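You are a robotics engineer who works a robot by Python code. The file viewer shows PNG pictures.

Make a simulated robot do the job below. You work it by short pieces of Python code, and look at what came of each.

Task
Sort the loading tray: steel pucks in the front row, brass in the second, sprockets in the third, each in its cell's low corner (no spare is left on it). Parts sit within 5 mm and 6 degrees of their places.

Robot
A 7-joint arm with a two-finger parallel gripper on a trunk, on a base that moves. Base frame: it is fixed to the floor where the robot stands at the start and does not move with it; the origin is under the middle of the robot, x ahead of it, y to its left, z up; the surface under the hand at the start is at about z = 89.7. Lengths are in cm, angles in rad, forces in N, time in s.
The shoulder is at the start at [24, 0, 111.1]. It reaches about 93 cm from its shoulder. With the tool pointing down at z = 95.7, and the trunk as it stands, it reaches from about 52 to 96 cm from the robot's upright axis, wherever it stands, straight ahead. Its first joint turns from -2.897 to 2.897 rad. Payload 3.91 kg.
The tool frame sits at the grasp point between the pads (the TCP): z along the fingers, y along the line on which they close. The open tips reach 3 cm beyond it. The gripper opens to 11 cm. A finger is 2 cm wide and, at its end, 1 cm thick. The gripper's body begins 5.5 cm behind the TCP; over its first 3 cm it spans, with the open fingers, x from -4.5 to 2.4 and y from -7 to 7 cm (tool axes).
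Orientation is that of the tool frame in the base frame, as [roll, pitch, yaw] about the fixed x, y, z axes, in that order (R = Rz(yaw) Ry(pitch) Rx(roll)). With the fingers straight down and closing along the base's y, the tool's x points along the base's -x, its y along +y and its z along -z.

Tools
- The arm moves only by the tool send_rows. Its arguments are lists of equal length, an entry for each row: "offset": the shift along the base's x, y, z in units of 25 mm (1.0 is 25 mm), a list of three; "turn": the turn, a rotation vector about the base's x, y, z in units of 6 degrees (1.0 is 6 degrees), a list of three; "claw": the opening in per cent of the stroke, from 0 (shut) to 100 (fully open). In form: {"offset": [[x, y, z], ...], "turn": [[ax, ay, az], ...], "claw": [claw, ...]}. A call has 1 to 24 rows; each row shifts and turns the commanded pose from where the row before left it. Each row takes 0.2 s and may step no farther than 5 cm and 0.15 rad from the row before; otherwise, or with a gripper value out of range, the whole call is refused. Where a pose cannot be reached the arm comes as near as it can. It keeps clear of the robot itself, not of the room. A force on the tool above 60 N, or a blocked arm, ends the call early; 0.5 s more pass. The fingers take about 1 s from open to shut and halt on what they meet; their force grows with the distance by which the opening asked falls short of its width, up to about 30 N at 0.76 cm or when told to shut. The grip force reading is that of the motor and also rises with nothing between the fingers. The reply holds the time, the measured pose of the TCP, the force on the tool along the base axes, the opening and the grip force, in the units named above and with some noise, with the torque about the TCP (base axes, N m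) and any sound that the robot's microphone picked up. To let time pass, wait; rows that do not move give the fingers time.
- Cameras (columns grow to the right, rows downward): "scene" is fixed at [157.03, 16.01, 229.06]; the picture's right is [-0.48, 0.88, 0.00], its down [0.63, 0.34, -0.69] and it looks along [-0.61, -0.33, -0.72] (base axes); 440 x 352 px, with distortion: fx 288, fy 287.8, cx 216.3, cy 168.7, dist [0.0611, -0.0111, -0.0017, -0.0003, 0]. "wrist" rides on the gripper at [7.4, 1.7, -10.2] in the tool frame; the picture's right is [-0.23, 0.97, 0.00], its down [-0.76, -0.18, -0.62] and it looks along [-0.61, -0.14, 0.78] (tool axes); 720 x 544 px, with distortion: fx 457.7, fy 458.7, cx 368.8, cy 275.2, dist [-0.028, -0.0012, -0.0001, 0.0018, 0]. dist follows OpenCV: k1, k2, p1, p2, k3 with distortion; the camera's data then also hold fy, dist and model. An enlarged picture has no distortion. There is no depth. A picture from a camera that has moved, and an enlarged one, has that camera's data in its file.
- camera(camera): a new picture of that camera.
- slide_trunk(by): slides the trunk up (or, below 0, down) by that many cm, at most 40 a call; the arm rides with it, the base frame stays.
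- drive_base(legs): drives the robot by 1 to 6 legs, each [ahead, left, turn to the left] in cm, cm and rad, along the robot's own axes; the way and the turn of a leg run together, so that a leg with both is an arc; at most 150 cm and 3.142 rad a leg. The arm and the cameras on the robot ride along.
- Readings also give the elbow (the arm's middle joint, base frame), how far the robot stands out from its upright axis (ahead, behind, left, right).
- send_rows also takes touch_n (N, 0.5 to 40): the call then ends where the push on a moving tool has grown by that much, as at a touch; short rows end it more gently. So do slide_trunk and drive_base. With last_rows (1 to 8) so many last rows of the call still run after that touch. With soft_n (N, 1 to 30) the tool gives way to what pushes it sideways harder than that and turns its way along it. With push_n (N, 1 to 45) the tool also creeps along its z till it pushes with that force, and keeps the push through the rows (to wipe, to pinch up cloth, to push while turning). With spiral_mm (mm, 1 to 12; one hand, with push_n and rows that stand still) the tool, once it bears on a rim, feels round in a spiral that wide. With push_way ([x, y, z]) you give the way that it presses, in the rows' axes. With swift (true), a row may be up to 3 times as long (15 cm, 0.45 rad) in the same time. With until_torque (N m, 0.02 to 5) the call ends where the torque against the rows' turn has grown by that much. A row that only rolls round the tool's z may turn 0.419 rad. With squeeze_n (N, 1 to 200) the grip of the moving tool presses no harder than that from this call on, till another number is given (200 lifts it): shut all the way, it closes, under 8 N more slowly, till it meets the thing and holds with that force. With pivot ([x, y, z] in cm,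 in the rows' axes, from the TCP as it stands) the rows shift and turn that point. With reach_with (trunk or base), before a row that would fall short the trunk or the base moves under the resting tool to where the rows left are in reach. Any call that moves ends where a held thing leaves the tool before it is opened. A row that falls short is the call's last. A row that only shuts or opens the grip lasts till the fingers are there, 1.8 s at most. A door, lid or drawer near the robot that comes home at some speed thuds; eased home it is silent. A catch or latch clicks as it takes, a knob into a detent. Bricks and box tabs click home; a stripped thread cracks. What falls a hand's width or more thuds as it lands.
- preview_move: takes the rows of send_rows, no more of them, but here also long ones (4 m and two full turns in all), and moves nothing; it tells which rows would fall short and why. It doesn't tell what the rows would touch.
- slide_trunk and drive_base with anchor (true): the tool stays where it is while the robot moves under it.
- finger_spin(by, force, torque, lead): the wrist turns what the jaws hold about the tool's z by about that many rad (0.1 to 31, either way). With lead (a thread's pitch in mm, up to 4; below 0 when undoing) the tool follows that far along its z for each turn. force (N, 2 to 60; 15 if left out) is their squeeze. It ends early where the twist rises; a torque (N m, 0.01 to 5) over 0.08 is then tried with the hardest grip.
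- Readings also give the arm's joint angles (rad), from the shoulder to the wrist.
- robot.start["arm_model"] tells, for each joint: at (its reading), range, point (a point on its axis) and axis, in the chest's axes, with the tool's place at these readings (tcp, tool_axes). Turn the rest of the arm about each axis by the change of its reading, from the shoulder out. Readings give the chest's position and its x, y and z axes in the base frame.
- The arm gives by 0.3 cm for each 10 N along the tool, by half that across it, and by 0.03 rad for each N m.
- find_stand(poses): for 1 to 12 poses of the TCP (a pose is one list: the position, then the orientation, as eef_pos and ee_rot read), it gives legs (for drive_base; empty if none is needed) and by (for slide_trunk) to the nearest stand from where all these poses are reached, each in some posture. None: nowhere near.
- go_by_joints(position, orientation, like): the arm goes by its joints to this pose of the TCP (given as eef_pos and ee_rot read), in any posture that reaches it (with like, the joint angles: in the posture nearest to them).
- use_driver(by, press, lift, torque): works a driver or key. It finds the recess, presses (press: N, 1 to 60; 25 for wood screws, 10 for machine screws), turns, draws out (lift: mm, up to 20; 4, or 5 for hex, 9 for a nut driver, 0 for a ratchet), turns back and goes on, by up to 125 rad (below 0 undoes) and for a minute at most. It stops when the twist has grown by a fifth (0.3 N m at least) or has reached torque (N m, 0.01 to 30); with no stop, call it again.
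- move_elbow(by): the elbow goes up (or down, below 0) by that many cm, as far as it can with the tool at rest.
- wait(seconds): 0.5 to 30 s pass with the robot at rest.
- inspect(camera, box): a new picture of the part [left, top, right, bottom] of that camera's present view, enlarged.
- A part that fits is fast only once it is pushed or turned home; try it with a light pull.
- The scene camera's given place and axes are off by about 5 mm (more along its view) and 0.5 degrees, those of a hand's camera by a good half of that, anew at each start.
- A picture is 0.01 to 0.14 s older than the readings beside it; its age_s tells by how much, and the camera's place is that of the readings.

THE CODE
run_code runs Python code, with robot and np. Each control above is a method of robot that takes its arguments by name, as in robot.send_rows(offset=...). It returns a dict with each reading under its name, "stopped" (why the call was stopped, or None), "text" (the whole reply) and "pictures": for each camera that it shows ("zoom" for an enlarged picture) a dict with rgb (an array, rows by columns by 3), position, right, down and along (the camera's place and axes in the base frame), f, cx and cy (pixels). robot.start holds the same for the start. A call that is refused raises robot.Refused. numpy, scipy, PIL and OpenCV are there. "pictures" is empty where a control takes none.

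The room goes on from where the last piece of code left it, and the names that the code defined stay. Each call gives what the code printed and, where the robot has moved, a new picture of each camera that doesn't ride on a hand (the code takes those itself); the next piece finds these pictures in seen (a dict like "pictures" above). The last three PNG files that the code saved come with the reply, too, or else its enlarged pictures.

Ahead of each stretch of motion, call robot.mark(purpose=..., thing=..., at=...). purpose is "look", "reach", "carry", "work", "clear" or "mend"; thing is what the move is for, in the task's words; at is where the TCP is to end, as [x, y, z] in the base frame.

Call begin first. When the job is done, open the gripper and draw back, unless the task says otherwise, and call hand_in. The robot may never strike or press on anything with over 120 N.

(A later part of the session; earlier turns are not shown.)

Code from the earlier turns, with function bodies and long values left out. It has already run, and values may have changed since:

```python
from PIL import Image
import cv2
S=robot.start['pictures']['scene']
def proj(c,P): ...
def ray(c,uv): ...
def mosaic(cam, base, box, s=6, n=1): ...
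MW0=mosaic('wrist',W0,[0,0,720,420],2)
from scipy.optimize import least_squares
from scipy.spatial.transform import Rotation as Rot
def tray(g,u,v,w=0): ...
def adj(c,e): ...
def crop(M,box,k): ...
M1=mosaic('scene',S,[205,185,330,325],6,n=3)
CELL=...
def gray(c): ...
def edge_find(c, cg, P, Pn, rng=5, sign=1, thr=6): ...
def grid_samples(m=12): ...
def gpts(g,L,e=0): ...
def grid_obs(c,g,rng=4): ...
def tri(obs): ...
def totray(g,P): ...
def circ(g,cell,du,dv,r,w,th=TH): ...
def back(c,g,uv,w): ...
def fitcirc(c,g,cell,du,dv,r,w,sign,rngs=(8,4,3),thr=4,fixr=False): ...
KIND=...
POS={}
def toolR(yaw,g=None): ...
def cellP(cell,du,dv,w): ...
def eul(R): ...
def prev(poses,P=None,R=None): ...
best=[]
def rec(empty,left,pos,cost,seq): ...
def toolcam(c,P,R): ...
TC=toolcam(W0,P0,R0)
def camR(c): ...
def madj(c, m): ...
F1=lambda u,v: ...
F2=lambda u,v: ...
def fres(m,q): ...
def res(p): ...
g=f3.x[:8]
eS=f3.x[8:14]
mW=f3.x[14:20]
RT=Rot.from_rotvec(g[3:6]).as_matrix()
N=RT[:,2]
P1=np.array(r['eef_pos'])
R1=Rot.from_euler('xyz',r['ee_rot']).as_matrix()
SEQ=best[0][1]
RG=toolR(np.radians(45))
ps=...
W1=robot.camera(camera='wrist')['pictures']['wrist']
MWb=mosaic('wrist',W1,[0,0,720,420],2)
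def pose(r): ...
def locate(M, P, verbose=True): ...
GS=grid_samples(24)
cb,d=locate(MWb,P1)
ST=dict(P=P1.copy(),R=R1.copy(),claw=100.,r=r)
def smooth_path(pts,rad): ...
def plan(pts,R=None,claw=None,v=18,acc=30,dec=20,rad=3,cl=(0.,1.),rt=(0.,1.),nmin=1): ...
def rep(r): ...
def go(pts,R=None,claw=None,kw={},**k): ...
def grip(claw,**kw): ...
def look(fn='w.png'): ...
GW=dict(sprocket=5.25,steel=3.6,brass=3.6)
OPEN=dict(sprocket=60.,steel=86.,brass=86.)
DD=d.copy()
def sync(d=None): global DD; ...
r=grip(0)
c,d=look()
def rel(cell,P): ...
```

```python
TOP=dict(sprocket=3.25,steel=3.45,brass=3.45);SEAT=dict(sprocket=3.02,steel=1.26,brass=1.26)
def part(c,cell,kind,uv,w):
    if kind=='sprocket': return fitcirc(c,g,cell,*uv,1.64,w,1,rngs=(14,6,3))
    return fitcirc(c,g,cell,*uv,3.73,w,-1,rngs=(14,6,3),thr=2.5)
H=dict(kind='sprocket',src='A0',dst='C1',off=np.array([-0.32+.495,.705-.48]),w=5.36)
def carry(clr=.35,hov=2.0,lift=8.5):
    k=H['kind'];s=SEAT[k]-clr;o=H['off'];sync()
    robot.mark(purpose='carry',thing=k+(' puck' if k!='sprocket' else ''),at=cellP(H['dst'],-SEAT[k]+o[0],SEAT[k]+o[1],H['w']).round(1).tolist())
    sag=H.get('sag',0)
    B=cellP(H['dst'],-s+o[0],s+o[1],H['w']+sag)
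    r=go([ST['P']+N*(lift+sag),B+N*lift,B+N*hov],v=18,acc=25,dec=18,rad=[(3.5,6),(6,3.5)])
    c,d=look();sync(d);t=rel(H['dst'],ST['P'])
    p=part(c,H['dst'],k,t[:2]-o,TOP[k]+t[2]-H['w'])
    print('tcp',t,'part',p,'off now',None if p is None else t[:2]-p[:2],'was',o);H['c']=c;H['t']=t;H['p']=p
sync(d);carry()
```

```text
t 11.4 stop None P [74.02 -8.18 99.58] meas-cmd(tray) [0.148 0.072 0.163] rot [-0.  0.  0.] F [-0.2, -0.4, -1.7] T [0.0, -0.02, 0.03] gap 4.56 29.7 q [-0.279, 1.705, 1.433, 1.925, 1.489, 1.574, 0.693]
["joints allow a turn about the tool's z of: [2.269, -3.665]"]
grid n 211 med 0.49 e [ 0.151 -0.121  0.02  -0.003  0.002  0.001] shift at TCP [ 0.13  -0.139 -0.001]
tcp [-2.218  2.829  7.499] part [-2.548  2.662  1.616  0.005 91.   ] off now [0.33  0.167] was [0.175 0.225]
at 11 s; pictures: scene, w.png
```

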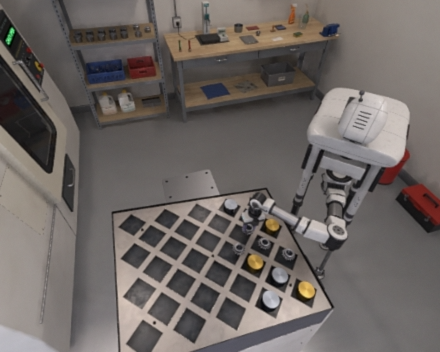

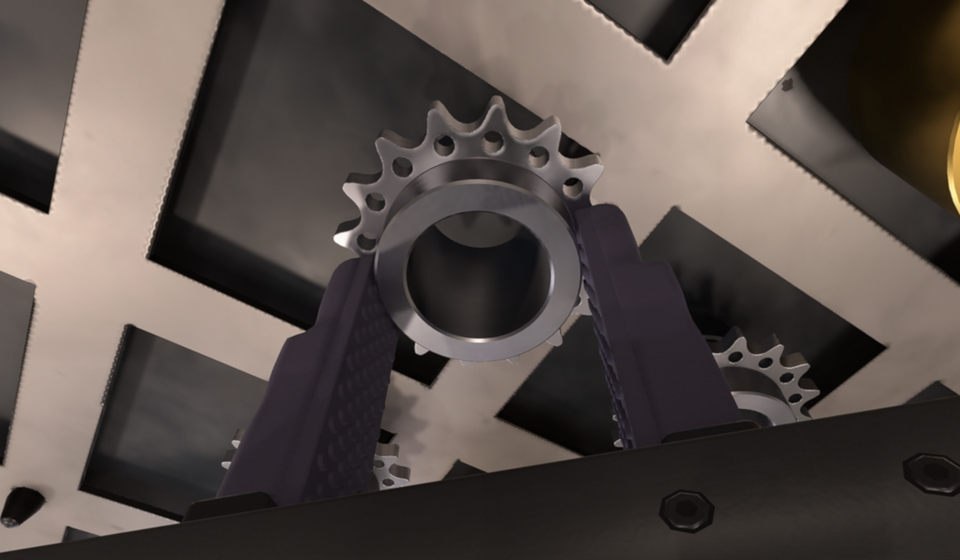

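```python
TCm=madj(TC,mW)
def tcp_from(c):
    R=camR(c)@camR(TCm).T;return c['position']-R@TCm['position'],R
def look(fn='w.png'):
    W=robot.camera(camera='wrist')['pictures']['wrist'];M=mosaic('wrist',W,[0,0,720,420],2)
    if fn:Image.fromarray(M['rgb']).resize((960,560),Image.LANCZOS).save(fn)
    P=pose(ST['r'])[0];c,d=locate(M,P);return c,tcp_from(c)[0]-P
def lower(gap=.07,dz=0.):
    k=H['kind'];s=SEAT[k]-gap;t,p=H['t'],H['p']
    dl=np.array([-s-p[0],s-p[1],0]);dw=H['w']-t[2]+dz
    r=go([ST['P']+RT@(dl*.15+[0,0,dw*.8]),ST['P']+RT@(dl+[0,0,dw])],v=4,acc=15,dec=5,rad=.6)
    c,d=look();sync(d);t=rel(H['dst'],ST['P'])
    p=part(c,H['dst'],k,t[:2]-H['off'],TOP[k]+t[2]-H['w']);print('tcp',t,'grasp w',H['w'],'part',p);H['t']=t;H['p']=p
sync(tcp_from(H['c'])[0]-pose(ST['r'])[0]);H['t']=rel('C1',ST['P']);H['w']=rel('A0',tcp_from(c)[0])[2];print(H['t'],H['w'])
lower()
```

```text
[-2.351  2.866  7.486] 5.392871684167858
t 12.7 stop None P [73.72 -8.13 97.46] meas-cmd(tray) [-0.074  0.048  0.056] rot [ 0.001 -0.002  0.   ] F [0.5, -0.3, 2.2] T [-0.01, -0.07, 0.0] gap 4.56 29.6 q [-0.281, 1.682, 1.47, 1.944, 1.525, 1.545, 0.679]
["joints allow a turn about the tool's z of: [2.269, -3.665]"]
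grid n 161 med 0.37 e [-0.098 -0.343 -0.104  0.005  0.004  0.003] shift at TCP [-0.144 -0.271 -0.116]
tcp [-2.752  2.954  5.486] grasp w 5.392871684167858 part [-2.92   2.785  1.621  0.007 91.   ]
at 13 s; pictures: scene, w.png
```

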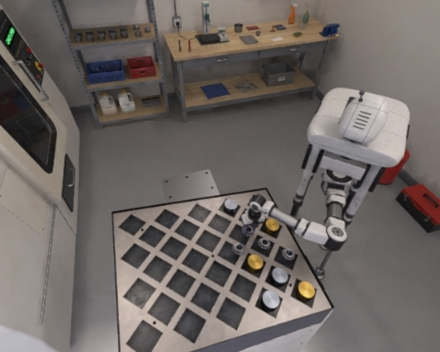

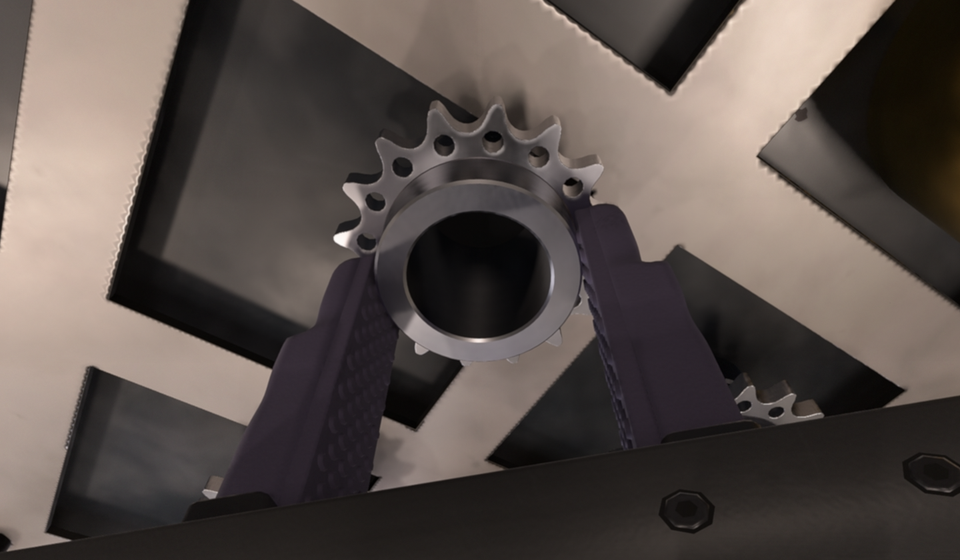

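```python
W=robot.camera(camera='wrist')['pictures']['wrist'];M=mosaic('wrist',W,[0,0,720,420],2)
c,d=locate(M,pose(ST['r'])[0])
im=M['rgb'].copy();o=grid_obs(c,g,3)
for p in proj(c,gpts(g,GS)):
    if abs(p).max()<3000: cv2.circle(im,tuple(np.round(p).astype(int)),1,(255,0,0),-1)
for p in o[1]: cv2.circle(im,tuple(np.round(p).astype(int)),1,(0,255,0),-1)
Image.fromarray(im).save('ov.png')
def scene_part(cell,kind,uv,save=None):
    p=proj(adj(S,eS),cellP(cell,*uv,3));l=int(p[0]-36);t=int(min(p[1]-29,293))
    Z=robot.inspect(camera='scene',box=[l,t,l+73,t+58])['pictures']['zoom'];c=adj(Z,eS)
    if save:Image.fromarray(Z['rgb']).resize((880,702),Image.BICUBIC).save(save)
    sp=kind=='sprocket'
    return fitcirc(c,g,cell,*uv,1.62 if sp else 3.73,TOP[kind],1 if sp else -1,rngs=(6,4,3))
print(scene_part('C1','sprocket',(-2.9,2.8),'z.png'),scene_part('D1','sprocket',(-3,3)))
```

```text
grid n 161 med 0.37 e [-0.097 -0.333 -0.106  0.005  0.004  0.003] shift at TCP [-0.143 -0.266 -0.119]
[-2.891  2.918  1.603  0.007 67.   ] [-3.034  3.039  1.625  0.022 85.   ]
at 13 s; pictures: ov.png, z.png
```

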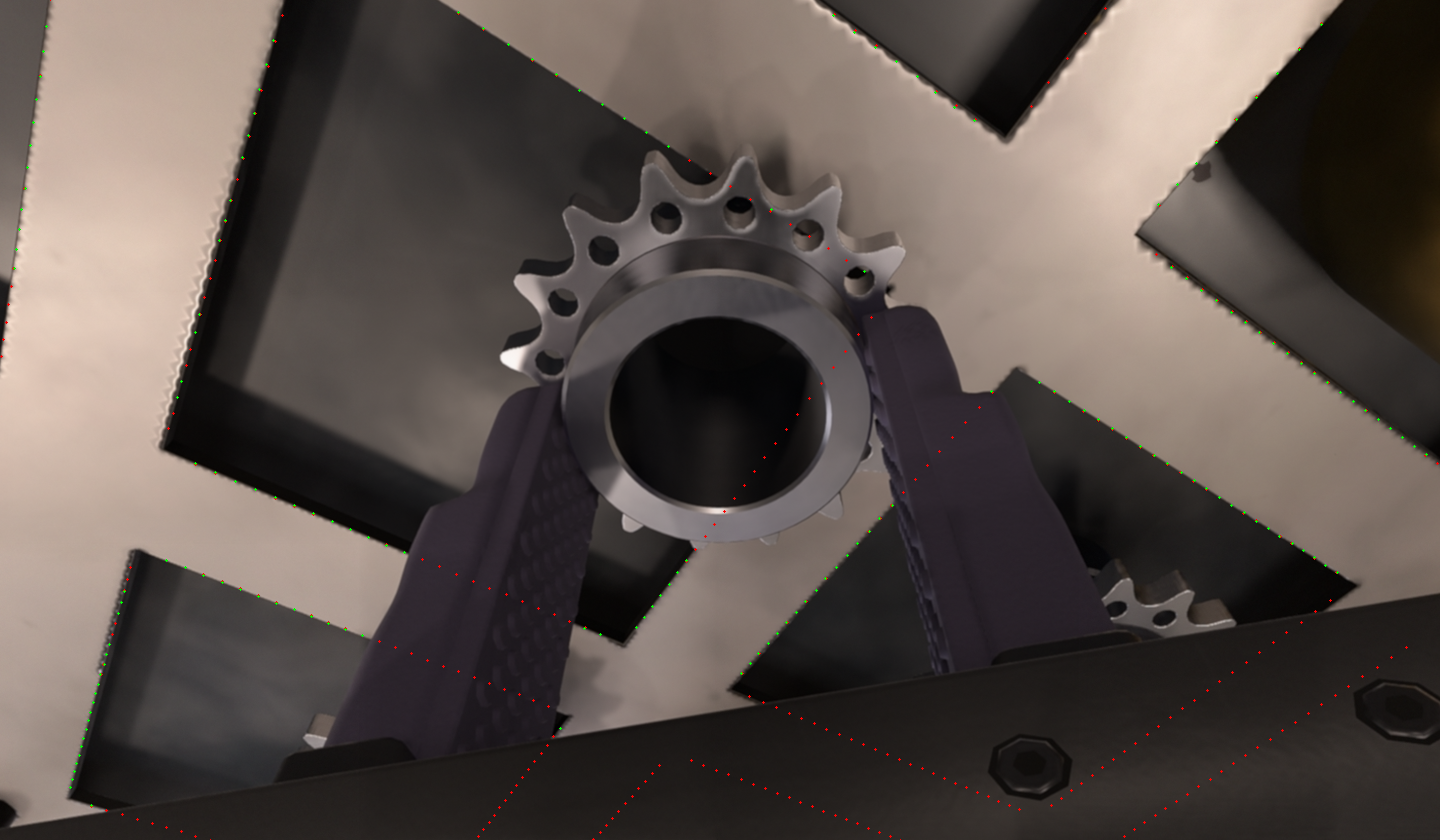

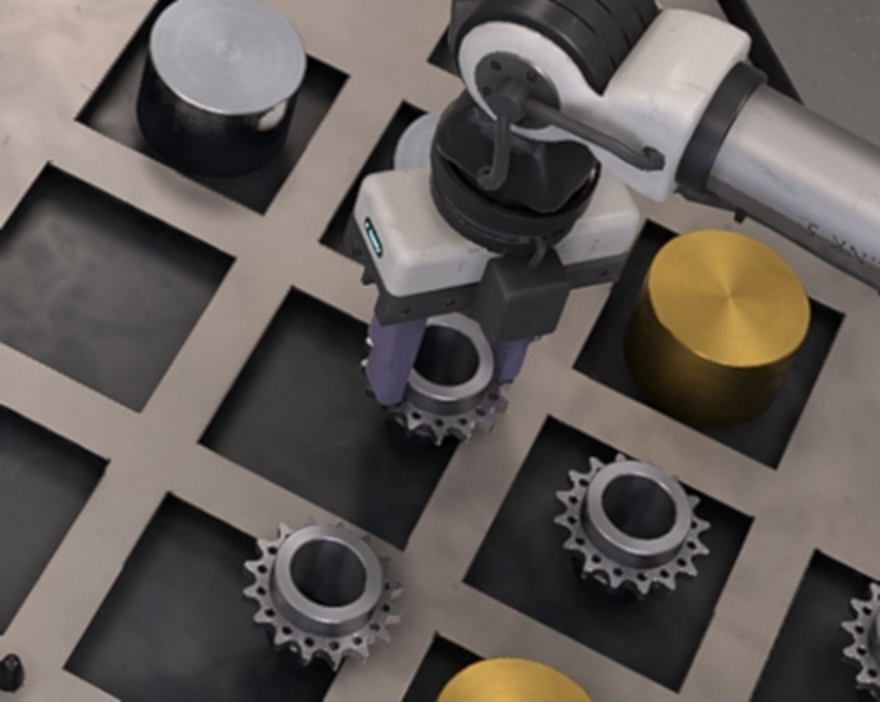

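```python
cS=adj(M1,eS)
print('lower hub r',[np.hypot(*(back(cS,g,(np.array(uv)+.5)/7-.5+[230,40],-1.25)[:2]-[-.45,.47])).round(2) for uv in[(510,520),(560,605),(660,640),(740,612)]])
NAME=lambda k:k if k=='sprocket' else k+' puck'
D0=np.array([0,-.15,-.02])
def release():
    k=H['kind'];robot.mark(purpose='clear',thing=NAME(k),at=(ST['P']+N*3).round(1).tolist())
    return grip(OPEN[k])
def pick(i):
    a,b=SEQ[i];k=KIND[a];sync(D0)
    G=cellP(a,*POS[a],GW[k]);robot.mark(purpose='reach',thing=NAME(k),at=G.round(1).tolist())
    w0=totray(g,ST['P'])[2]
    go([ST['P']+N*(10.5-w0),G+N*(10.5-GW[k]),G],RG,OPEN[k],v=20,acc=30,dec=18,rad=[(3.5,6),(6,3.5)],cl=(.2,.55))
    c,d=look();sync(d);t=rel(a,ST['P']);p=part(c,a,k,POS[a],TOP[k]);print('before grip: tcp',t,'part',p,'planned',POS[a])
    e=t[:2]-POS[a]
    if ST['r']['stopped'] or np.linalg.norm(e)>.55 or abs(t[2]-GW[k])>.3 or np.linalg.norm(ST['r']['ft_force'])>5: raise RuntimeError('check the approach')
    close(i)
def close(i):
    a,b=SEQ[i];k=KIND[a]
    r=grip(0)
    c,d=look();sync(d);t=rel(a,ST['P']);p=part(c,a,k,t[:2]*.5+POS[a]*.5,TOP[k]);print('gripped: tcp',t,'part',p)
    H.clear();H.update(kind=k,src=a,dst=b,off=t[:2]-p[:2],w=t[2])
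release();pick(1)
```

```text
lower hub r [np.float64(1.9), np.float64(1.99), np.float64(1.99), np.float64(1.9)]
t 13.9 stop None P [73.74 -8.12 97.47] meas-cmd(tray) [-0.053  0.258 -0.028] rot [0.001 0.002 0.   ] F [1.2, 0.2, 0.3] T [0.01, 0.0, 0.01] gap 6.59 0.1 q [-0.281, 1.682, 1.47, 1.943, 1.524, 1.546, 0.681]
['mean force: [-0.17, 0.08, -0.69]', "joints allow a turn about the tool's z of: [2.269, -3.665]"]
t 16.4 stop None P [ 63.85 -11.21  95.  ] meas-cmd(tray) [ 0.034  0.263 -0.016] rot [ 0.002 -0.002  0.002] F [-0.1, -0.3, -0.4] T [-0.04, 0.0, 0.02] gap 9.48 0.1 q [-0.157, 1.702, 1.525, 2.119, 1.55, 1.494, 0.38]
["joints allow a turn about the tool's z of: [2.618, -3.316]"]
grid n 85 med 0.35 e [ 0.127 -0.236 -0.109 -0.003  0.004 -0.001] shift at TCP [ 0.095 -0.269 -0.142]
before grip: tcp [0.063 0.303 3.519] part [-0.08   0.069  3.753  0.007 78.   ] planned [-0.037  0.089]
t 17.6 stop None P [ 63.87 -11.23  94.98] meas-cmd(tray) [-0.048  0.03   0.042] rot [0.001 0.    0.001] F [-0.8, -0.6, 0.5] T [-0.16, -0.23, 0.0] gap 7.46 30.3 q [-0.157, 1.702, 1.527, 2.119, 1.55, 1.494, 0.38]
['mean force: [-0.06, -0.24, 0.14]', "joints allow a turn about the tool's z of: [2.618, -3.316]"]
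grid n 104 med 0.37 e [ 0.126 -0.229 -0.105 -0.003  0.004 -0.001] shift at TCP [ 0.093 -0.265 -0.139]
gripped: tcp [0.08  0.294 3.499] part [-0.092  0.085  3.752  0.005 77.   ]
at 18 s; pictures: scene, w.png
```

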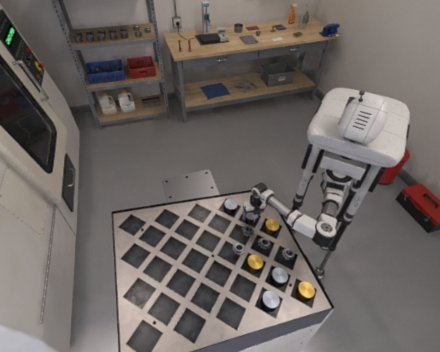

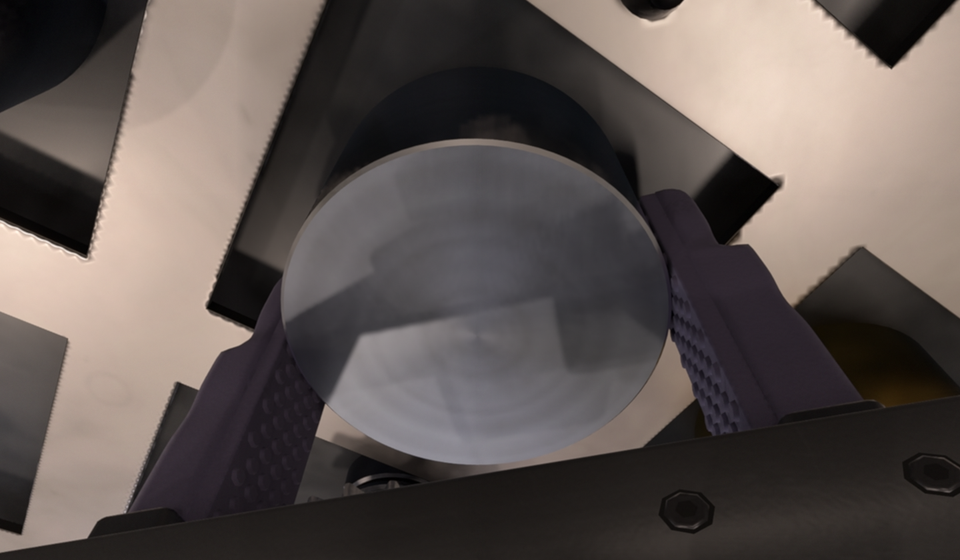

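```python
H['sag']=.45
carry(lift=7.5)
print(scene_part('C1','sprocket',(-2.9,2.9),'z.png'))
```

```text
t 19.3 stop stopped in row 6: the held thing left the tool; the commanded pose is now the measured one P [ 56.76 -10.2  101.88] meas-cmd(tray) [ 7.156 -0.365  5.16 ] rot [-0.     0.005  0.003] F [0.1, 0.5, -0.8] T [-0.01, 0.0, -0.04] gap 0.0 23.2 q [-0.108, 1.803, 1.349, 2.225, 1.368, 1.573, 0.202]
["joints allow a turn about the tool's z of: [2.793, -3.316]", 'stopped in row 6: the held thing left the tool; the commanded pose is now the measured one']
grid n 272 med 0.32 e [-0.046 -0.182 -0.08  -0.    -0.003  0.   ] shift at TCP [-0.019 -0.181 -0.06 ]
tcp [ 6.347  0.595 11.145] part [ 6.151  0.402  3.721  0.006 10.   ] off now [0.196 0.193] was [0.172 0.209]
[-2.861  2.885  1.605  0.019 91.   ]
at 19 s; pictures: scene, w.png, z.png
```

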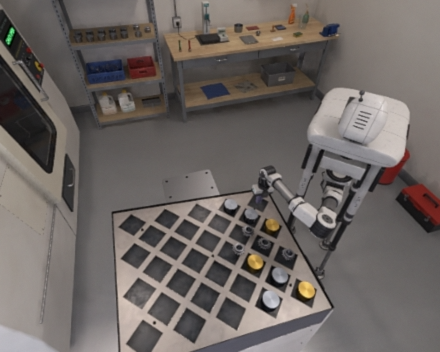

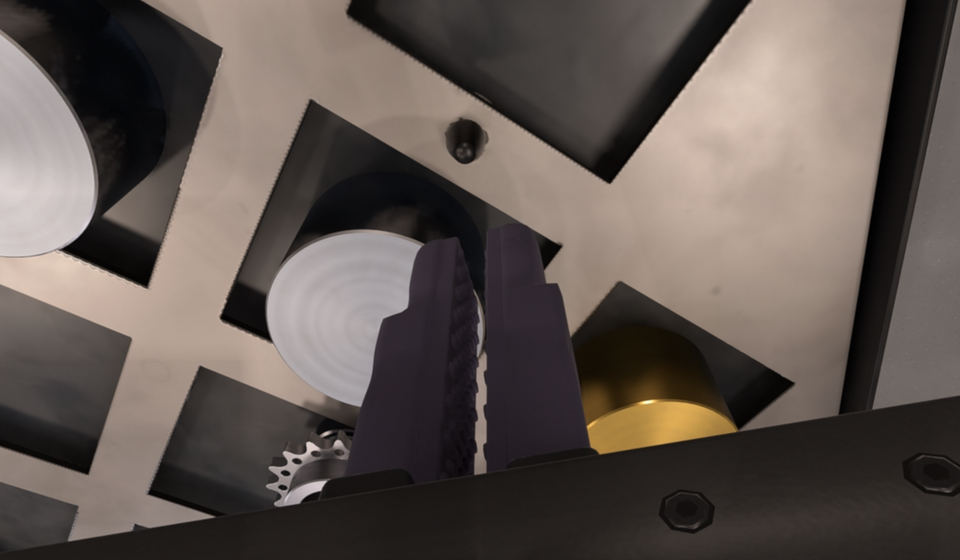

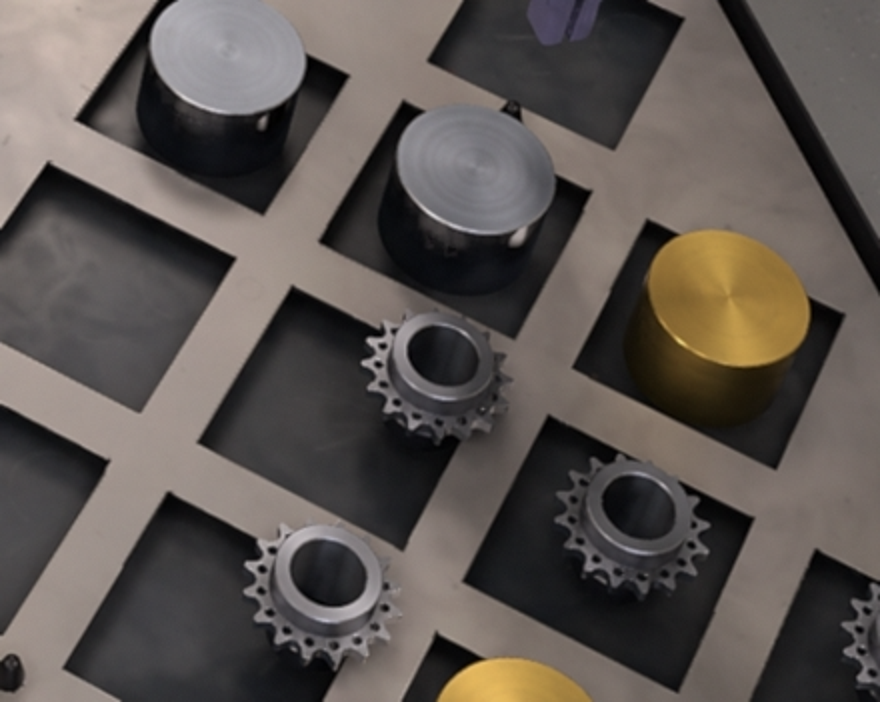

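```python
print(ST['r']['text'])
print(scene_part('B0','steel',POS['B0']),fitcirc(H['c'],g,'B0',*POS['B0'],3.73,3.45,-1,rngs=(20,8,3)),POS['B0'])
c=H['c']
for w in(-1,-1.25,-1.5): print(w,[np.hypot(*(back(c,g,np.array(uv)*1.5,w)[:2]-np.array(CELL['B0'])*g[6]-scene_part('B0','steel',POS['B0'])[:2])) for uv in[(390,172),(340,187),(440,186)]])
```

```text
t: 19.3
eef_pos: [56.76, -10.2, 101.88]
ee_rot: [-3.022, -0.005, -2.349]
ft_force: [0.1, 0.5, -0.8]
ft_torque: [-0.01, 0.0, -0.04]
finger_gap: 0.0
grasp_force: 23.2
joint angles: [-0.108, 1.803, 1.349, 2.225, 1.368, 1.573, 0.202]
elbow: [72.0, 23.45, 120.02]
joints allow a turn about the tool's z of: [2.793, -3.316]
trunk travel left (down, up): [-62.6, 5.6]
robot x, y, heading: [13.02, 23.42, 0.002]
stands out: [66.5, 34.0, 34.0, 38.6]
chest position: [26.84, 23.19, 111.16]
chest axes: [[1.0, 0.0001, 0.0], [-0.0001, 1.0, 0.0], [0.0, 0.0, 1.0]]
stopped in row 6: the held thing left the tool; the commanded pose is now the measured one
[-0.283  0.096  3.775  0.014 60.   ] [-0.349  0.077  3.751  0.014 48.   ] [-0.037  0.089]
-1 [np.float64(3.946101436483753), np.float64(3.728657548254578), np.float64(4.003120142846743)]
-1.25 [np.float64(3.848967191347275), np.float64(3.665535344261865), np.float64(3.906974612434742)]
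-1.5 [np.float64(3.7510526909956567), np.float64(3.6040758339416143), np.float64(3.8109726995101405)]
at 19 s; pictures: 226_zoom.png, 227_zoom.png, 228_zoom.png
```

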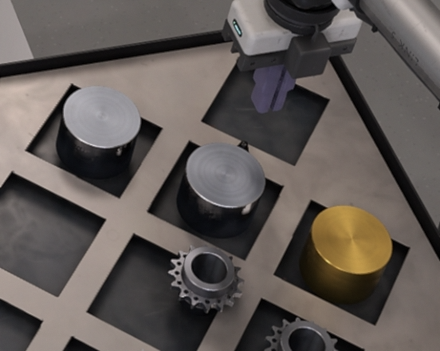

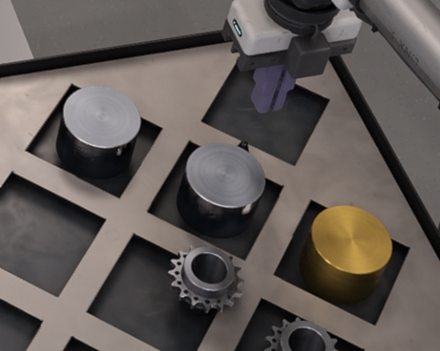

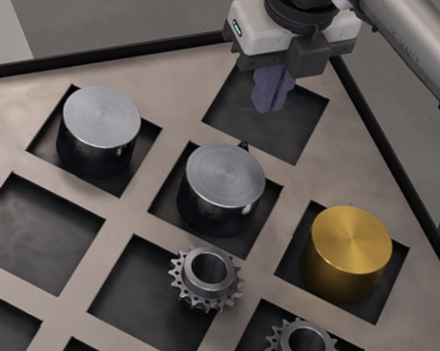

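```python
POS['B0']=np.array([-.33,.08]);GW['steel']=GW['brass']=3.3
ST['R']=pose(ST['r'])[1]
G=cellP('B0',*POS['B0'],3.3);robot.mark(purpose='mend',thing='steel puck',at=G.round(1).tolist())
go([G+N*7,G],RG,86.,v=6,acc=20,dec=10,rad=[(5,3.5)],cl=(0,.01))
c,d=look();sync(d);t=rel('B0',ST['P']);p=part(c,'B0','steel',POS['B0'],3.45);print('before grip: tcp',t,'part',p)
print('tilt',Rot.from_matrix(tcp_from(c)[1]@RG.T).as_rotvec()@RG)
```

```text
t 22.4 stop None P [ 63.48 -11.44  94.66] meas-cmd(tray) [-0.073  0.072 -0.041] rot [0.001 0.007 0.002] F [-0.4, 0.2, 0.6] T [0.0, -0.01, 0.0] gap 9.46 0.2 q [-0.145, 1.698, 1.534, 2.115, 1.552, 1.489, 0.374]
["joints allow a turn about the tool's z of: [2.618, -3.316]"]
grid n 95 med 0.35 e [ 0.055 -0.116 -0.032 -0.003  0.003 -0.001] shift at TCP [ 0.03  -0.151 -0.06 ]
before grip: tcp [-0.341  0.     3.188] part [-0.334  0.05   3.744  0.009 69.   ]
tilt [-0.006  0.006 -0.001]
at 22 s; pictures: scene, w.png
```

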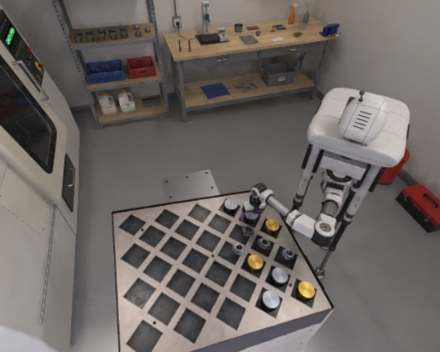

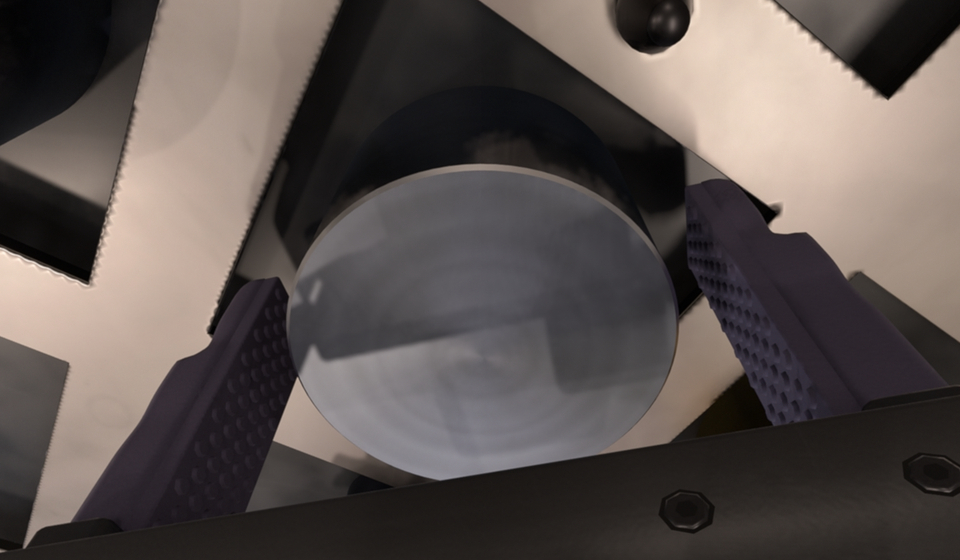

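```python
r=grip(0,squeeze_n=200)
c,d=look('w0.png');sync(d);t=rel('B0',ST['P']);p=part(c,'B0','steel',POS['B0'],3.45);print('gripped: tcp',t,'part',p)
H.clear();H.update(kind='steel',src='B0',dst='A0',off=t[:2]-p[:2],w=t[2])
r=go([ST['P']+N*1.0],v=1.2,acc=5,dec=5)
c,d=look();sync(d);t=rel('B0',ST['P']);print('tcp',t)
for w in(3.45,3.45+(t[2]-H['w'])/2,3.45+t[2]-H['w']):print(w,part(c,'B0','steel',POS['B0'],w))
```

```text
t 23.6 stop None P [ 63.45 -11.41  94.63] meas-cmd(tray) [-0.094  0.184  0.046] rot [0.006 0.002 0.001] F [-0.5, 0.6, 0.2] T [0.24, 0.12, -0.08] gap 7.44 29.8 q [-0.143, 1.7, 1.536, 2.117, 1.553, 1.489, 0.37]
['mean force: [-0.24, 0.19, 0.0]', "joints allow a turn about the tool's z of: [2.618, -3.316]"]
grid n 106 med 0.46 e [ 0.116 -0.144 -0.114 -0.004  0.007 -0.   ] shift at TCP [ 0.051 -0.186 -0.173]
gripped: tcp [-0.365  0.042  3.177] part [-0.308  0.06   3.75   0.007 70.   ]
t 25.1 stop None P [ 63.69 -11.39  95.05] meas-cmd(tray) [ 0.205  0.126 -0.545] rot [0.008 0.004 0.   ] F [-0.2, -0.4, -17.1] T [0.0, 0.04, 0.0] gap 7.44 29.3 q [-0.145, 1.707, 1.525, 2.115, 1.538, 1.496, 0.374]
["joints allow a turn about the tool's z of: [2.618, -3.316]"]
grid n 104 med 0.39 e [ 0.123 -0.286 -0.125 -0.003  0.004  0.001] shift at TCP [ 0.085 -0.304 -0.158]
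tcp [-0.241  0.005  3.608]
3.45 [-0.247  0.127  3.795  0.014 16.   ]
3.665462233170828 [-0.051  0.106  3.833  0.004 69.   ]
3.880924466341657 [-0.19   0.022  3.748  0.004 69.   ]
at 25 s; pictures: scene, w0.png, w.png
```

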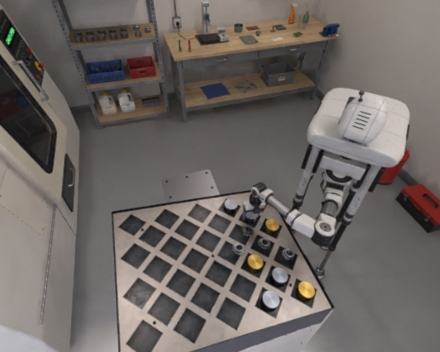

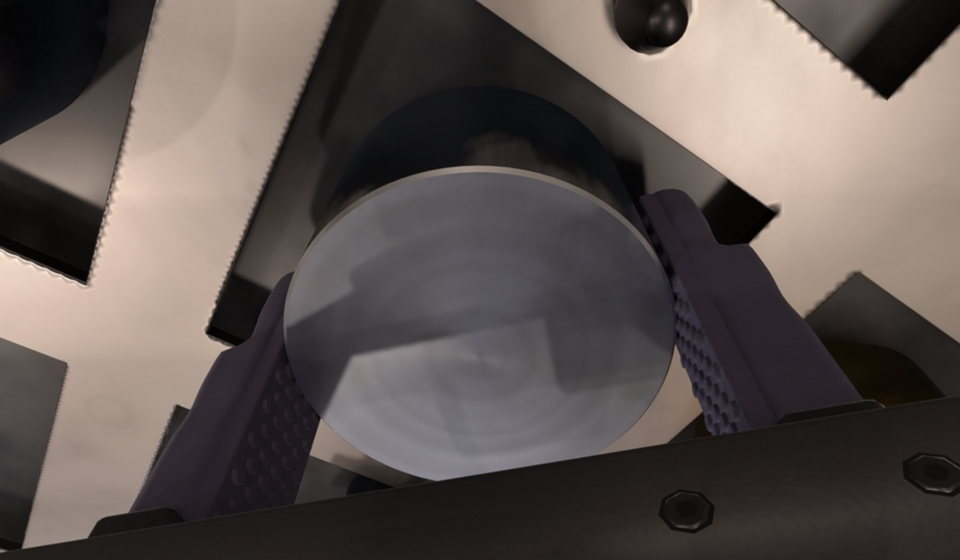

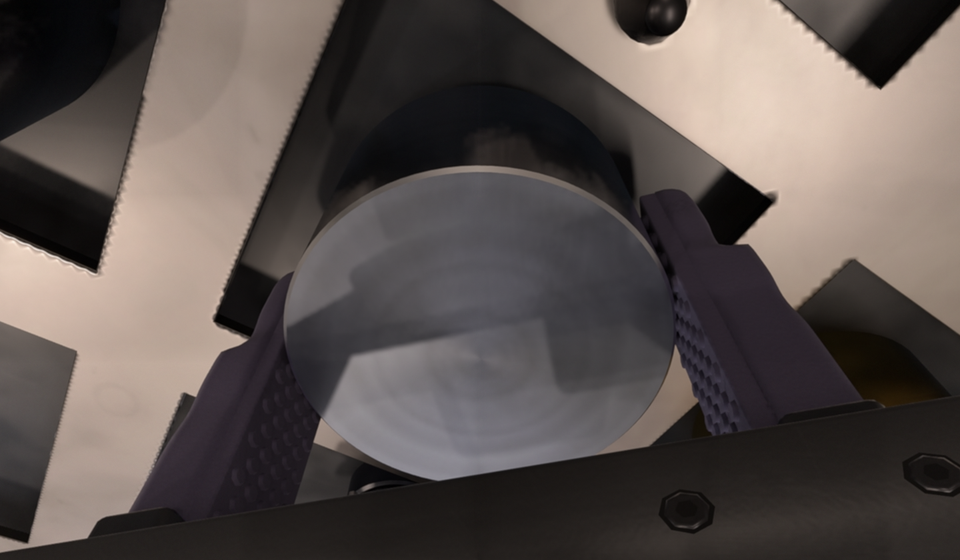

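```python
cW=madj(MW0,mW)
Pn,e=tri([(cS,(np.array([466,715])+.5)/7-.5+[230,40]),(cW,np.array([500,188]))]);print('pin',totray(g,Pn),e)
OCC={k:(KIND[k],POS[k]) for k in KIND};del OCC['A0'];OCC['C1']=('sprocket',np.array([-2.87,2.9]))
PINS=[np.array([.5,0])*g[6],np.array([3,2.5])*g[6],np.array([3.5,-.5])*g[6]]
def clearance(Pp,sag):
    X,_=smooth_path(list(Pp),1.5);T=totray(g,X);bot=T[:,2]-H['w']-1.35-sag;out=[]
    for k,(kind,uv) in OCC.items():
        if k==H['src']:continue
        dd=np.linalg.norm(T[:,:2]-np.array(CELL[k])*g[6]-uv,axis=1)-7.5
        out.append((np.maximum(dd,bot-TOP[kind]).min().round(2),k))
    for q in PINS: out.append((np.maximum(np.linalg.norm(T[:,:2]-q,axis=1)-4.5,bot-2.2).min().round(2),'pin'))
    return sorted(out)[:3]
def carry(clr=.4,hov=1.9,lift=7.5,v=18,acc=25,dec=18):
    k=H['kind'];s=SEAT[k]-clr;o=H['off'];sync()
    robot.mark(purpose='carry',thing=NAME(k),at=cellP(H['dst'],-SEAT[k]+o[0],SEAT[k]+o[1],H['w']).round(1).tolist())
    B=cellP(H['dst'],-s+o[0],s+o[1],H['w']);up=totray(g,ST['P'])[2]-H['w']
    pts=[ST['P']+N*(lift-up),B+N*lift,B+N*hov];kk=dict(v=v,acc=acc,dec=dec,rad=[(3,5),(5,3)])
    cl=clearance(plan(pts,**kk)[1],0);print('clearance',cl)
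    if cl[0][0]<.7: raise RuntimeError('too close')
    r=go(pts,**kk)
    c,d=look();sync(d);t=rel(H['dst'],ST['P'])
    p=part(c,H['dst'],k,t[:2]-o,TOP[k]+t[2]-H['w'])
    print('tcp',t,'part',p,'off now',None if p is None else t[:2]-p[:2],'was',o);H['c']=c;H['t']=t;H['p']=p
    if r['stopped'] or p is None or p[4]<35 or np.linalg.norm(t[:2]-p[:2]-o)>.15: raise RuntimeError('check the hold')
carry(lift=5.5,v=9,acc=8,dec=8)
```

```text
pin [ 6.322 -0.037  1.296] [array([0.374, 0.38 ]), array([-1.07,  0.27])]
clearance [(np.float64(0.81), 'pin'), (np.float64(3.16), 'C1'), (np.float64(5.3), 'C0')]
t 28.9 stop None P [ 49.88 -10.51  95.89] meas-cmd(tray) [-0.033  0.13   0.649] rot [0.006 0.004 0.001] F [-0.1, 0.0, -17.7] T [0.01, -0.03, 0.03] gap 7.44 30.0 q [0.037, 1.766, 1.487, 2.351, 1.491, 1.497, -0.047]
["joints allow a turn about the tool's z of: [2.967, -2.967]"]
grid n 84 med 0.48 e [ 0.029 -0.085 -0.106 -0.007  0.001 -0.   ] shift at TCP [ 0.019 -0.151 -0.133]
tcp [-0.972  0.855  5.691] part [-0.919  0.879  3.753  0.003 66.   ] off now [-0.053 -0.023] was [-0.057 -0.019]
at 29 s; pictures: scene, w.png
```

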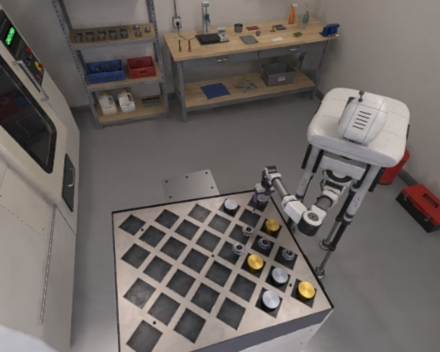

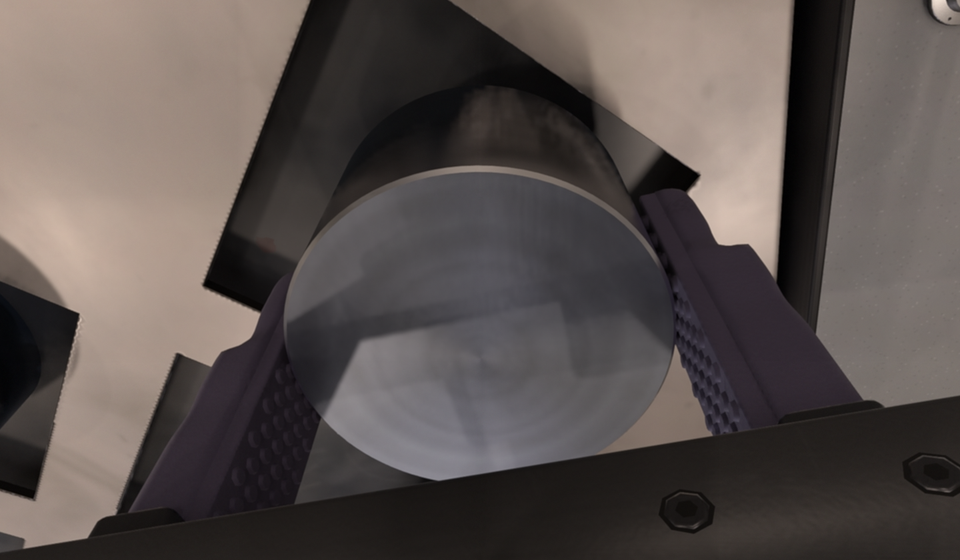

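```python
def lower(gap=.03,dz=0.):
    k=H['kind'];s=SEAT[k]-gap;t,p=H['t'],H['p']
    dl=np.array([-s-p[0],s-p[1],0]);dw=H['w']-t[2]
    r=go([ST['P']+RT@(dl*.15+[0,0,dw+.85]),ST['P']+RT@(dl+[0,0,dw+.25]),ST['P']+RT@(dl+[0,0,dw+dz])],v=3,acc=8,dec=3,rad=.3)
    c,d=look();sync(d);t=rel(H['dst'],ST['P'])
    p=part(c,H['dst'],k,t[:2]-H['off'],TOP[k]+t[2]-H['w']);print('tcp',t,'grasp w',H['w'],'part',p);H['t']=t;H['p']=p
lower(dz=-.05)
```

```text
t 30.6 stop None P [ 49.76 -10.34  93.36] meas-cmd(tray) [-0.002  0.155  0.114] rot [0.006 0.005 0.001] F [-0.8, 0.8, -12.8] T [0.1, 0.0, 0.01] gap 7.44 29.6 q [0.042, 1.74, 1.555, 2.365, 1.559, 1.468, -0.063]
["joints allow a turn about the tool's z of: [2.967, -2.967]"]
grid n 55 med 0.29 e [ 0.009 -0.297 -0.105  0.003 -0.001  0.006] shift at TCP [ 0.001 -0.223 -0.089]
tcp [-1.262  1.196  3.17 ] grasp w 3.176918424866397 part [-1.225  1.207  3.745  0.002 54.   ]
at 31 s; pictures: scene, w.png
```

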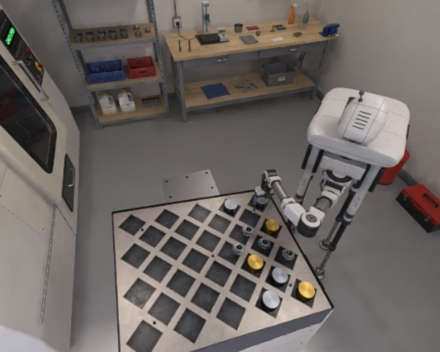

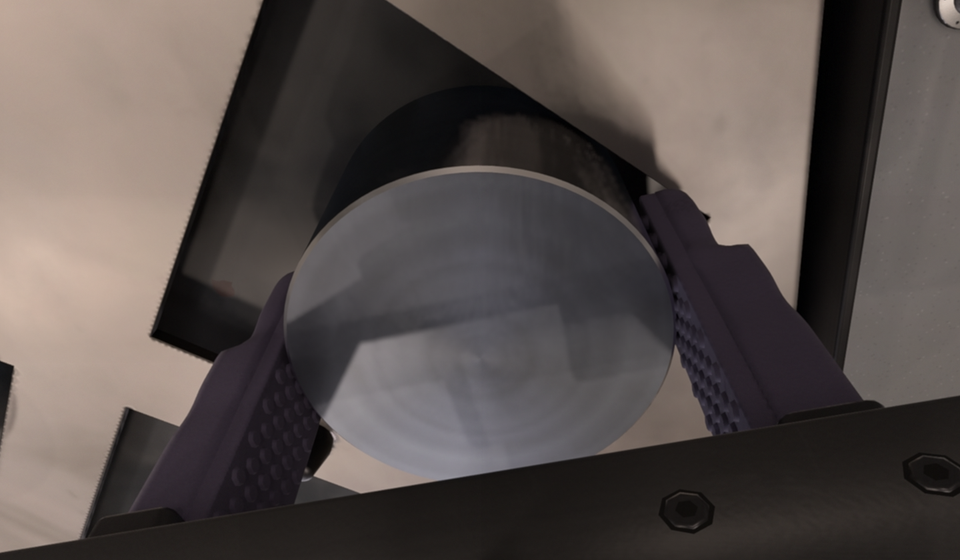

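```python
D0=np.array([0.01,-.15,-.04]);GW['steel']=GW['brass']=3.27
def release():
    k=H['kind'];robot.mark(purpose='clear',thing=NAME(k),at=(ST['P']+N*3).round(1).tolist())
    del OCC[H['src']];OCC[H['dst']]=(k,H['p'][:2])
    return grip(OPEN[k])
def pick(i):
    a,b=SEQ[i];k=KIND[a];sync(D0)
    G=cellP(a,*POS[a],GW[k]);robot.mark(purpose='reach',thing=NAME(k),at=G.round(1).tolist())
    w0=totray(g,ST['P'])[2]
    r=go([ST['P']+N*(10-w0),G+N*(10-GW[k]),G+N*(7.2-GW[k])],RG,OPEN[k],v=20,acc=30,dec=20,rad=[(3.3,6),(6,2.8)],cl=(.2,.6))
    if r['stopped']: raise RuntimeError('stopped')
    c,d=look();sync(d);t=rel(a,ST['P']);p=part(c,a,k,POS[a],TOP[k]);print('on the way in: tcp',t,'part',p,'planned',POS[a])
    if p is None or p[4]<35 or np.linalg.norm(p[:2]-POS[a])>.3: raise RuntimeError('check the part')
    POS[a]=p[:2]
    r=go([cellP(a,*POS[a],GW[k])],v=8,acc=25,dec=12)
    if r['stopped'] or np.linalg.norm(r['ft_force'])>5: raise RuntimeError('check the approach')
    close(i)
def ease():
    k=H['kind'];o=H['off']
    robot.mark(purpose='carry',thing=NAME(k),at=cellP(H['dst'],-SEAT[k]+o[0],SEAT[k]+o[1],H['w']).round(1).tolist())
    r=go([ST['P']+N*1.0],v=1.2,acc=5,dec=5)
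    c,d=look();sync(d);t=rel(H['src'],ST['P']);p=part(c,H['src'],k,t[:2]-o,TOP[k]+t[2]-H['w'])
    print('eased: tcp',t,'part',p,'off',t[:2]-p[:2],'was',o)
    if r['stopped'] or p[4]<35 or np.linalg.norm(t[:2]-p[:2]-o)>.07: raise RuntimeError('check the hold')
ST['R']=Rot.from_rotvec([.004,.005,.001]).as_matrix()@RG
release();pick(2)
print('A0',scene_part('A0','steel',(-1.25,1.25)))
```

```text
t 31.9 stop None P [ 49.75 -10.32  93.41] meas-cmd(tray) [-0.028  0.182  0.123] rot [ 0.002 -0.     0.   ] F [0.7, 0.5, -0.8] T [0.0, -0.02, -0.01] gap 9.43 0.1 q [0.04, 1.74, 1.555, 2.365, 1.559, 1.466, -0.061]
['mean force: [0.01, -0.79, -4.94]', "joints allow a turn about the tool's z of: [2.967, -2.967]"]
t 34.4 stop None P [63.58  1.64 97.28] meas-cmd(tray) [-0.025  0.056 -0.206] rot [-0.007 -0.001  0.001] F [-0.5, 0.1, 0.1] T [0.0, 0.01, 0.0] gap 9.43 0.1 q [-0.546, 1.653, 1.388, 2.407, 1.491, 1.567, 0.48]
["joints allow a turn about the tool's z of: [2.443, -3.491]"]
grid n 94 med 0.24 e [-0.093 -0.178 -0.194  0.001 -0.003  0.002] shift at TCP [-0.072 -0.158 -0.173]
on the way in: tcp [-0.044 -0.095  6.921] part [ 0.007 -0.037  3.685  0.004 82.   ] planned [0.044 0.005]
t 35.8 stop None P [63.96  1.32 93.68] meas-cmd(tray) [0.082 0.095 0.091] rot [-0.006 -0.003  0.001] F [0.0, -0.6, 0.1] T [0.03, 0.02, -0.01] gap 9.43 0.0 q [-0.545, 1.618, 1.492, 2.414, 1.592, 1.525, 0.478]
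["joints allow a turn about the tool's z of: [2.443, -3.491]"]
t 37.1 stop None P [63.95  1.31 93.68] meas-cmd(tray) [0.072 0.085 0.091] rot [-0.006 -0.003  0.001] F [1.1, -3.3, 0.2] T [0.12, 0.08, 0.02] gap 7.45 30.3 q [-0.546, 1.618, 1.492, 2.414, 1.592, 1.525, 0.478]
['mean force: [0.59, -0.7, 0.18]', "joints allow a turn about the tool's z of: [2.443, -3.491]"]
grid n 55 med 0.19 e [-0.05  -0.1   -0.196 -0.005 -0.    -0.004] shift at TCP [-0.036 -0.182 -0.206]
gripped: tcp [0.086 0.198 3.34 ] part [ 0.048  0.101  3.703  0.004 63.   ]
A0 [-1.084  1.293  3.741  0.02  59.   ]
at 37 s; pictures: scene, w.png
```

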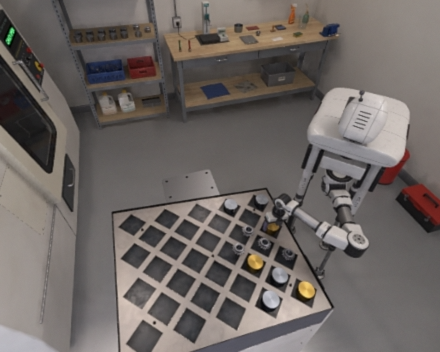

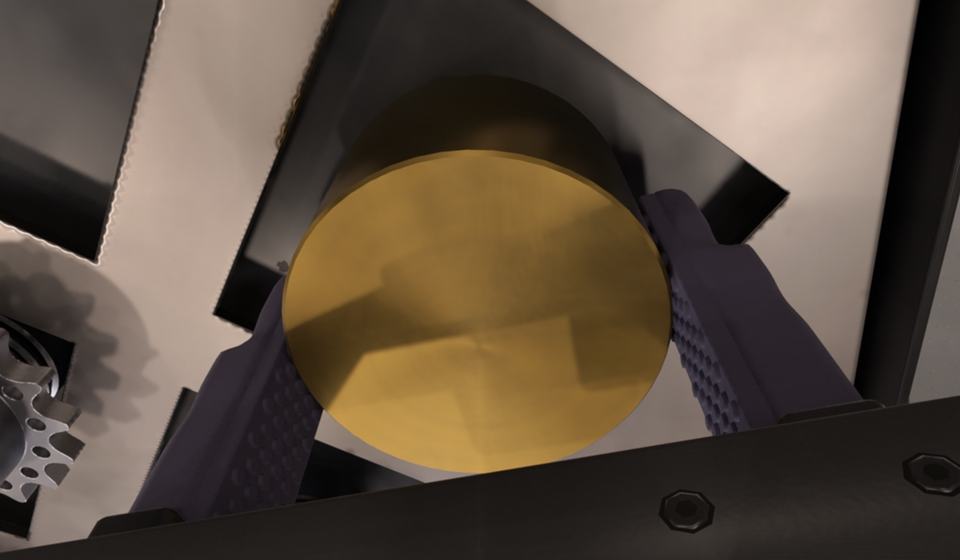

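```python
ease()
```

```text
t 39.2 stop None P [63.92  1.62 94.83] meas-cmd(tray) [0.063 0.058 0.192] rot [-0.004 -0.001  0.   ] F [-0.2, -0.3, -17.5] T [0.04, 0.04, -0.02] gap 7.45 29.5 q [-0.548, 1.632, 1.459, 2.414, 1.557, 1.538, 0.48]
["joints allow a turn about the tool's z of: [2.443, -3.491]"]
grid n 64 med 0.27 e [-0.002 -0.176 -0.122 -0.002 -0.003  0.001] shift at TCP [ 0.022 -0.181 -0.106]
eased: tcp [0.142 0.084 4.454] part [ 0.106 -0.01   3.71   0.008 63.   ] off [0.035 0.094] was [0.038 0.097]
at 39 s; pictures: scene, w.png
```

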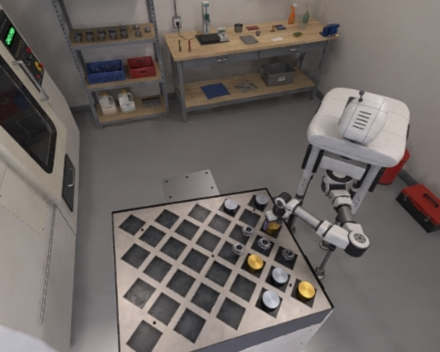

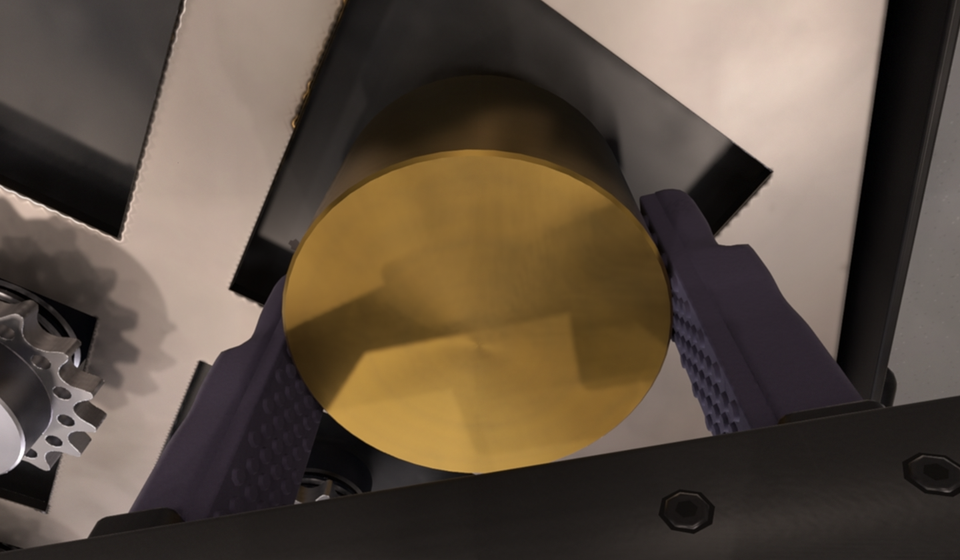

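```python
carry(lift=4.5,v=9,acc=8,dec=8,hov=2.1)
lower(dz=-.1)
```

```text
clearance [(np.float64(1.2), 'pin'), (np.float64(3.15), 'C1'), (np.float64(4.87), 'B1')]
t 43.0 stop None P [ 62.56 -10.26  96.74] meas-cmd(tray) [-0.311  0.188  0.065] rot [-0.002  0.     0.001] F [0.3, -0.1, -17.6] T [0.03, 0.02, 0.02] gap 7.45 30.2 q [-0.171, 1.696, 1.464, 2.161, 1.524, 1.543, 0.353]
["joints allow a turn about the tool's z of: [2.618, -3.316]"]
grid n 119 med 0.32 e [ 0.067 -0.145 -0.191 -0.004  0.003  0.001] shift at TCP [ 0.035 -0.172 -0.222]
tcp [-0.925  0.978  5.427] part [-0.97   0.885  3.703  0.002 76.   ] off now [0.045 0.092] was [0.038 0.097]
t 44.8 stop None P [ 62.83 -10.11  94.52] meas-cmd(tray) [0.133 0.167 0.052] rot [-0.004  0.001 -0.001] F [0.2, 1.1, -17.0] T [-0.03, 0.03, -0.01] gap 7.45 29.8 q [-0.176, 1.672, 1.511, 2.173, 1.571, 1.515, 0.349]
["joints allow a turn about the tool's z of: [2.618, -3.316]"]
grid n 99 med 0.34 e [-0.122  0.041 -0.108 -0.013  0.004 -0.003] shift at TCP [-0.148 -0.114 -0.17 ]
tcp [-1.144  1.445  3.385] grasp w 3.3397237885499145 part [-1.19   1.34   3.694  0.009 69.   ]
at 45 s; pictures: scene, w.png
```

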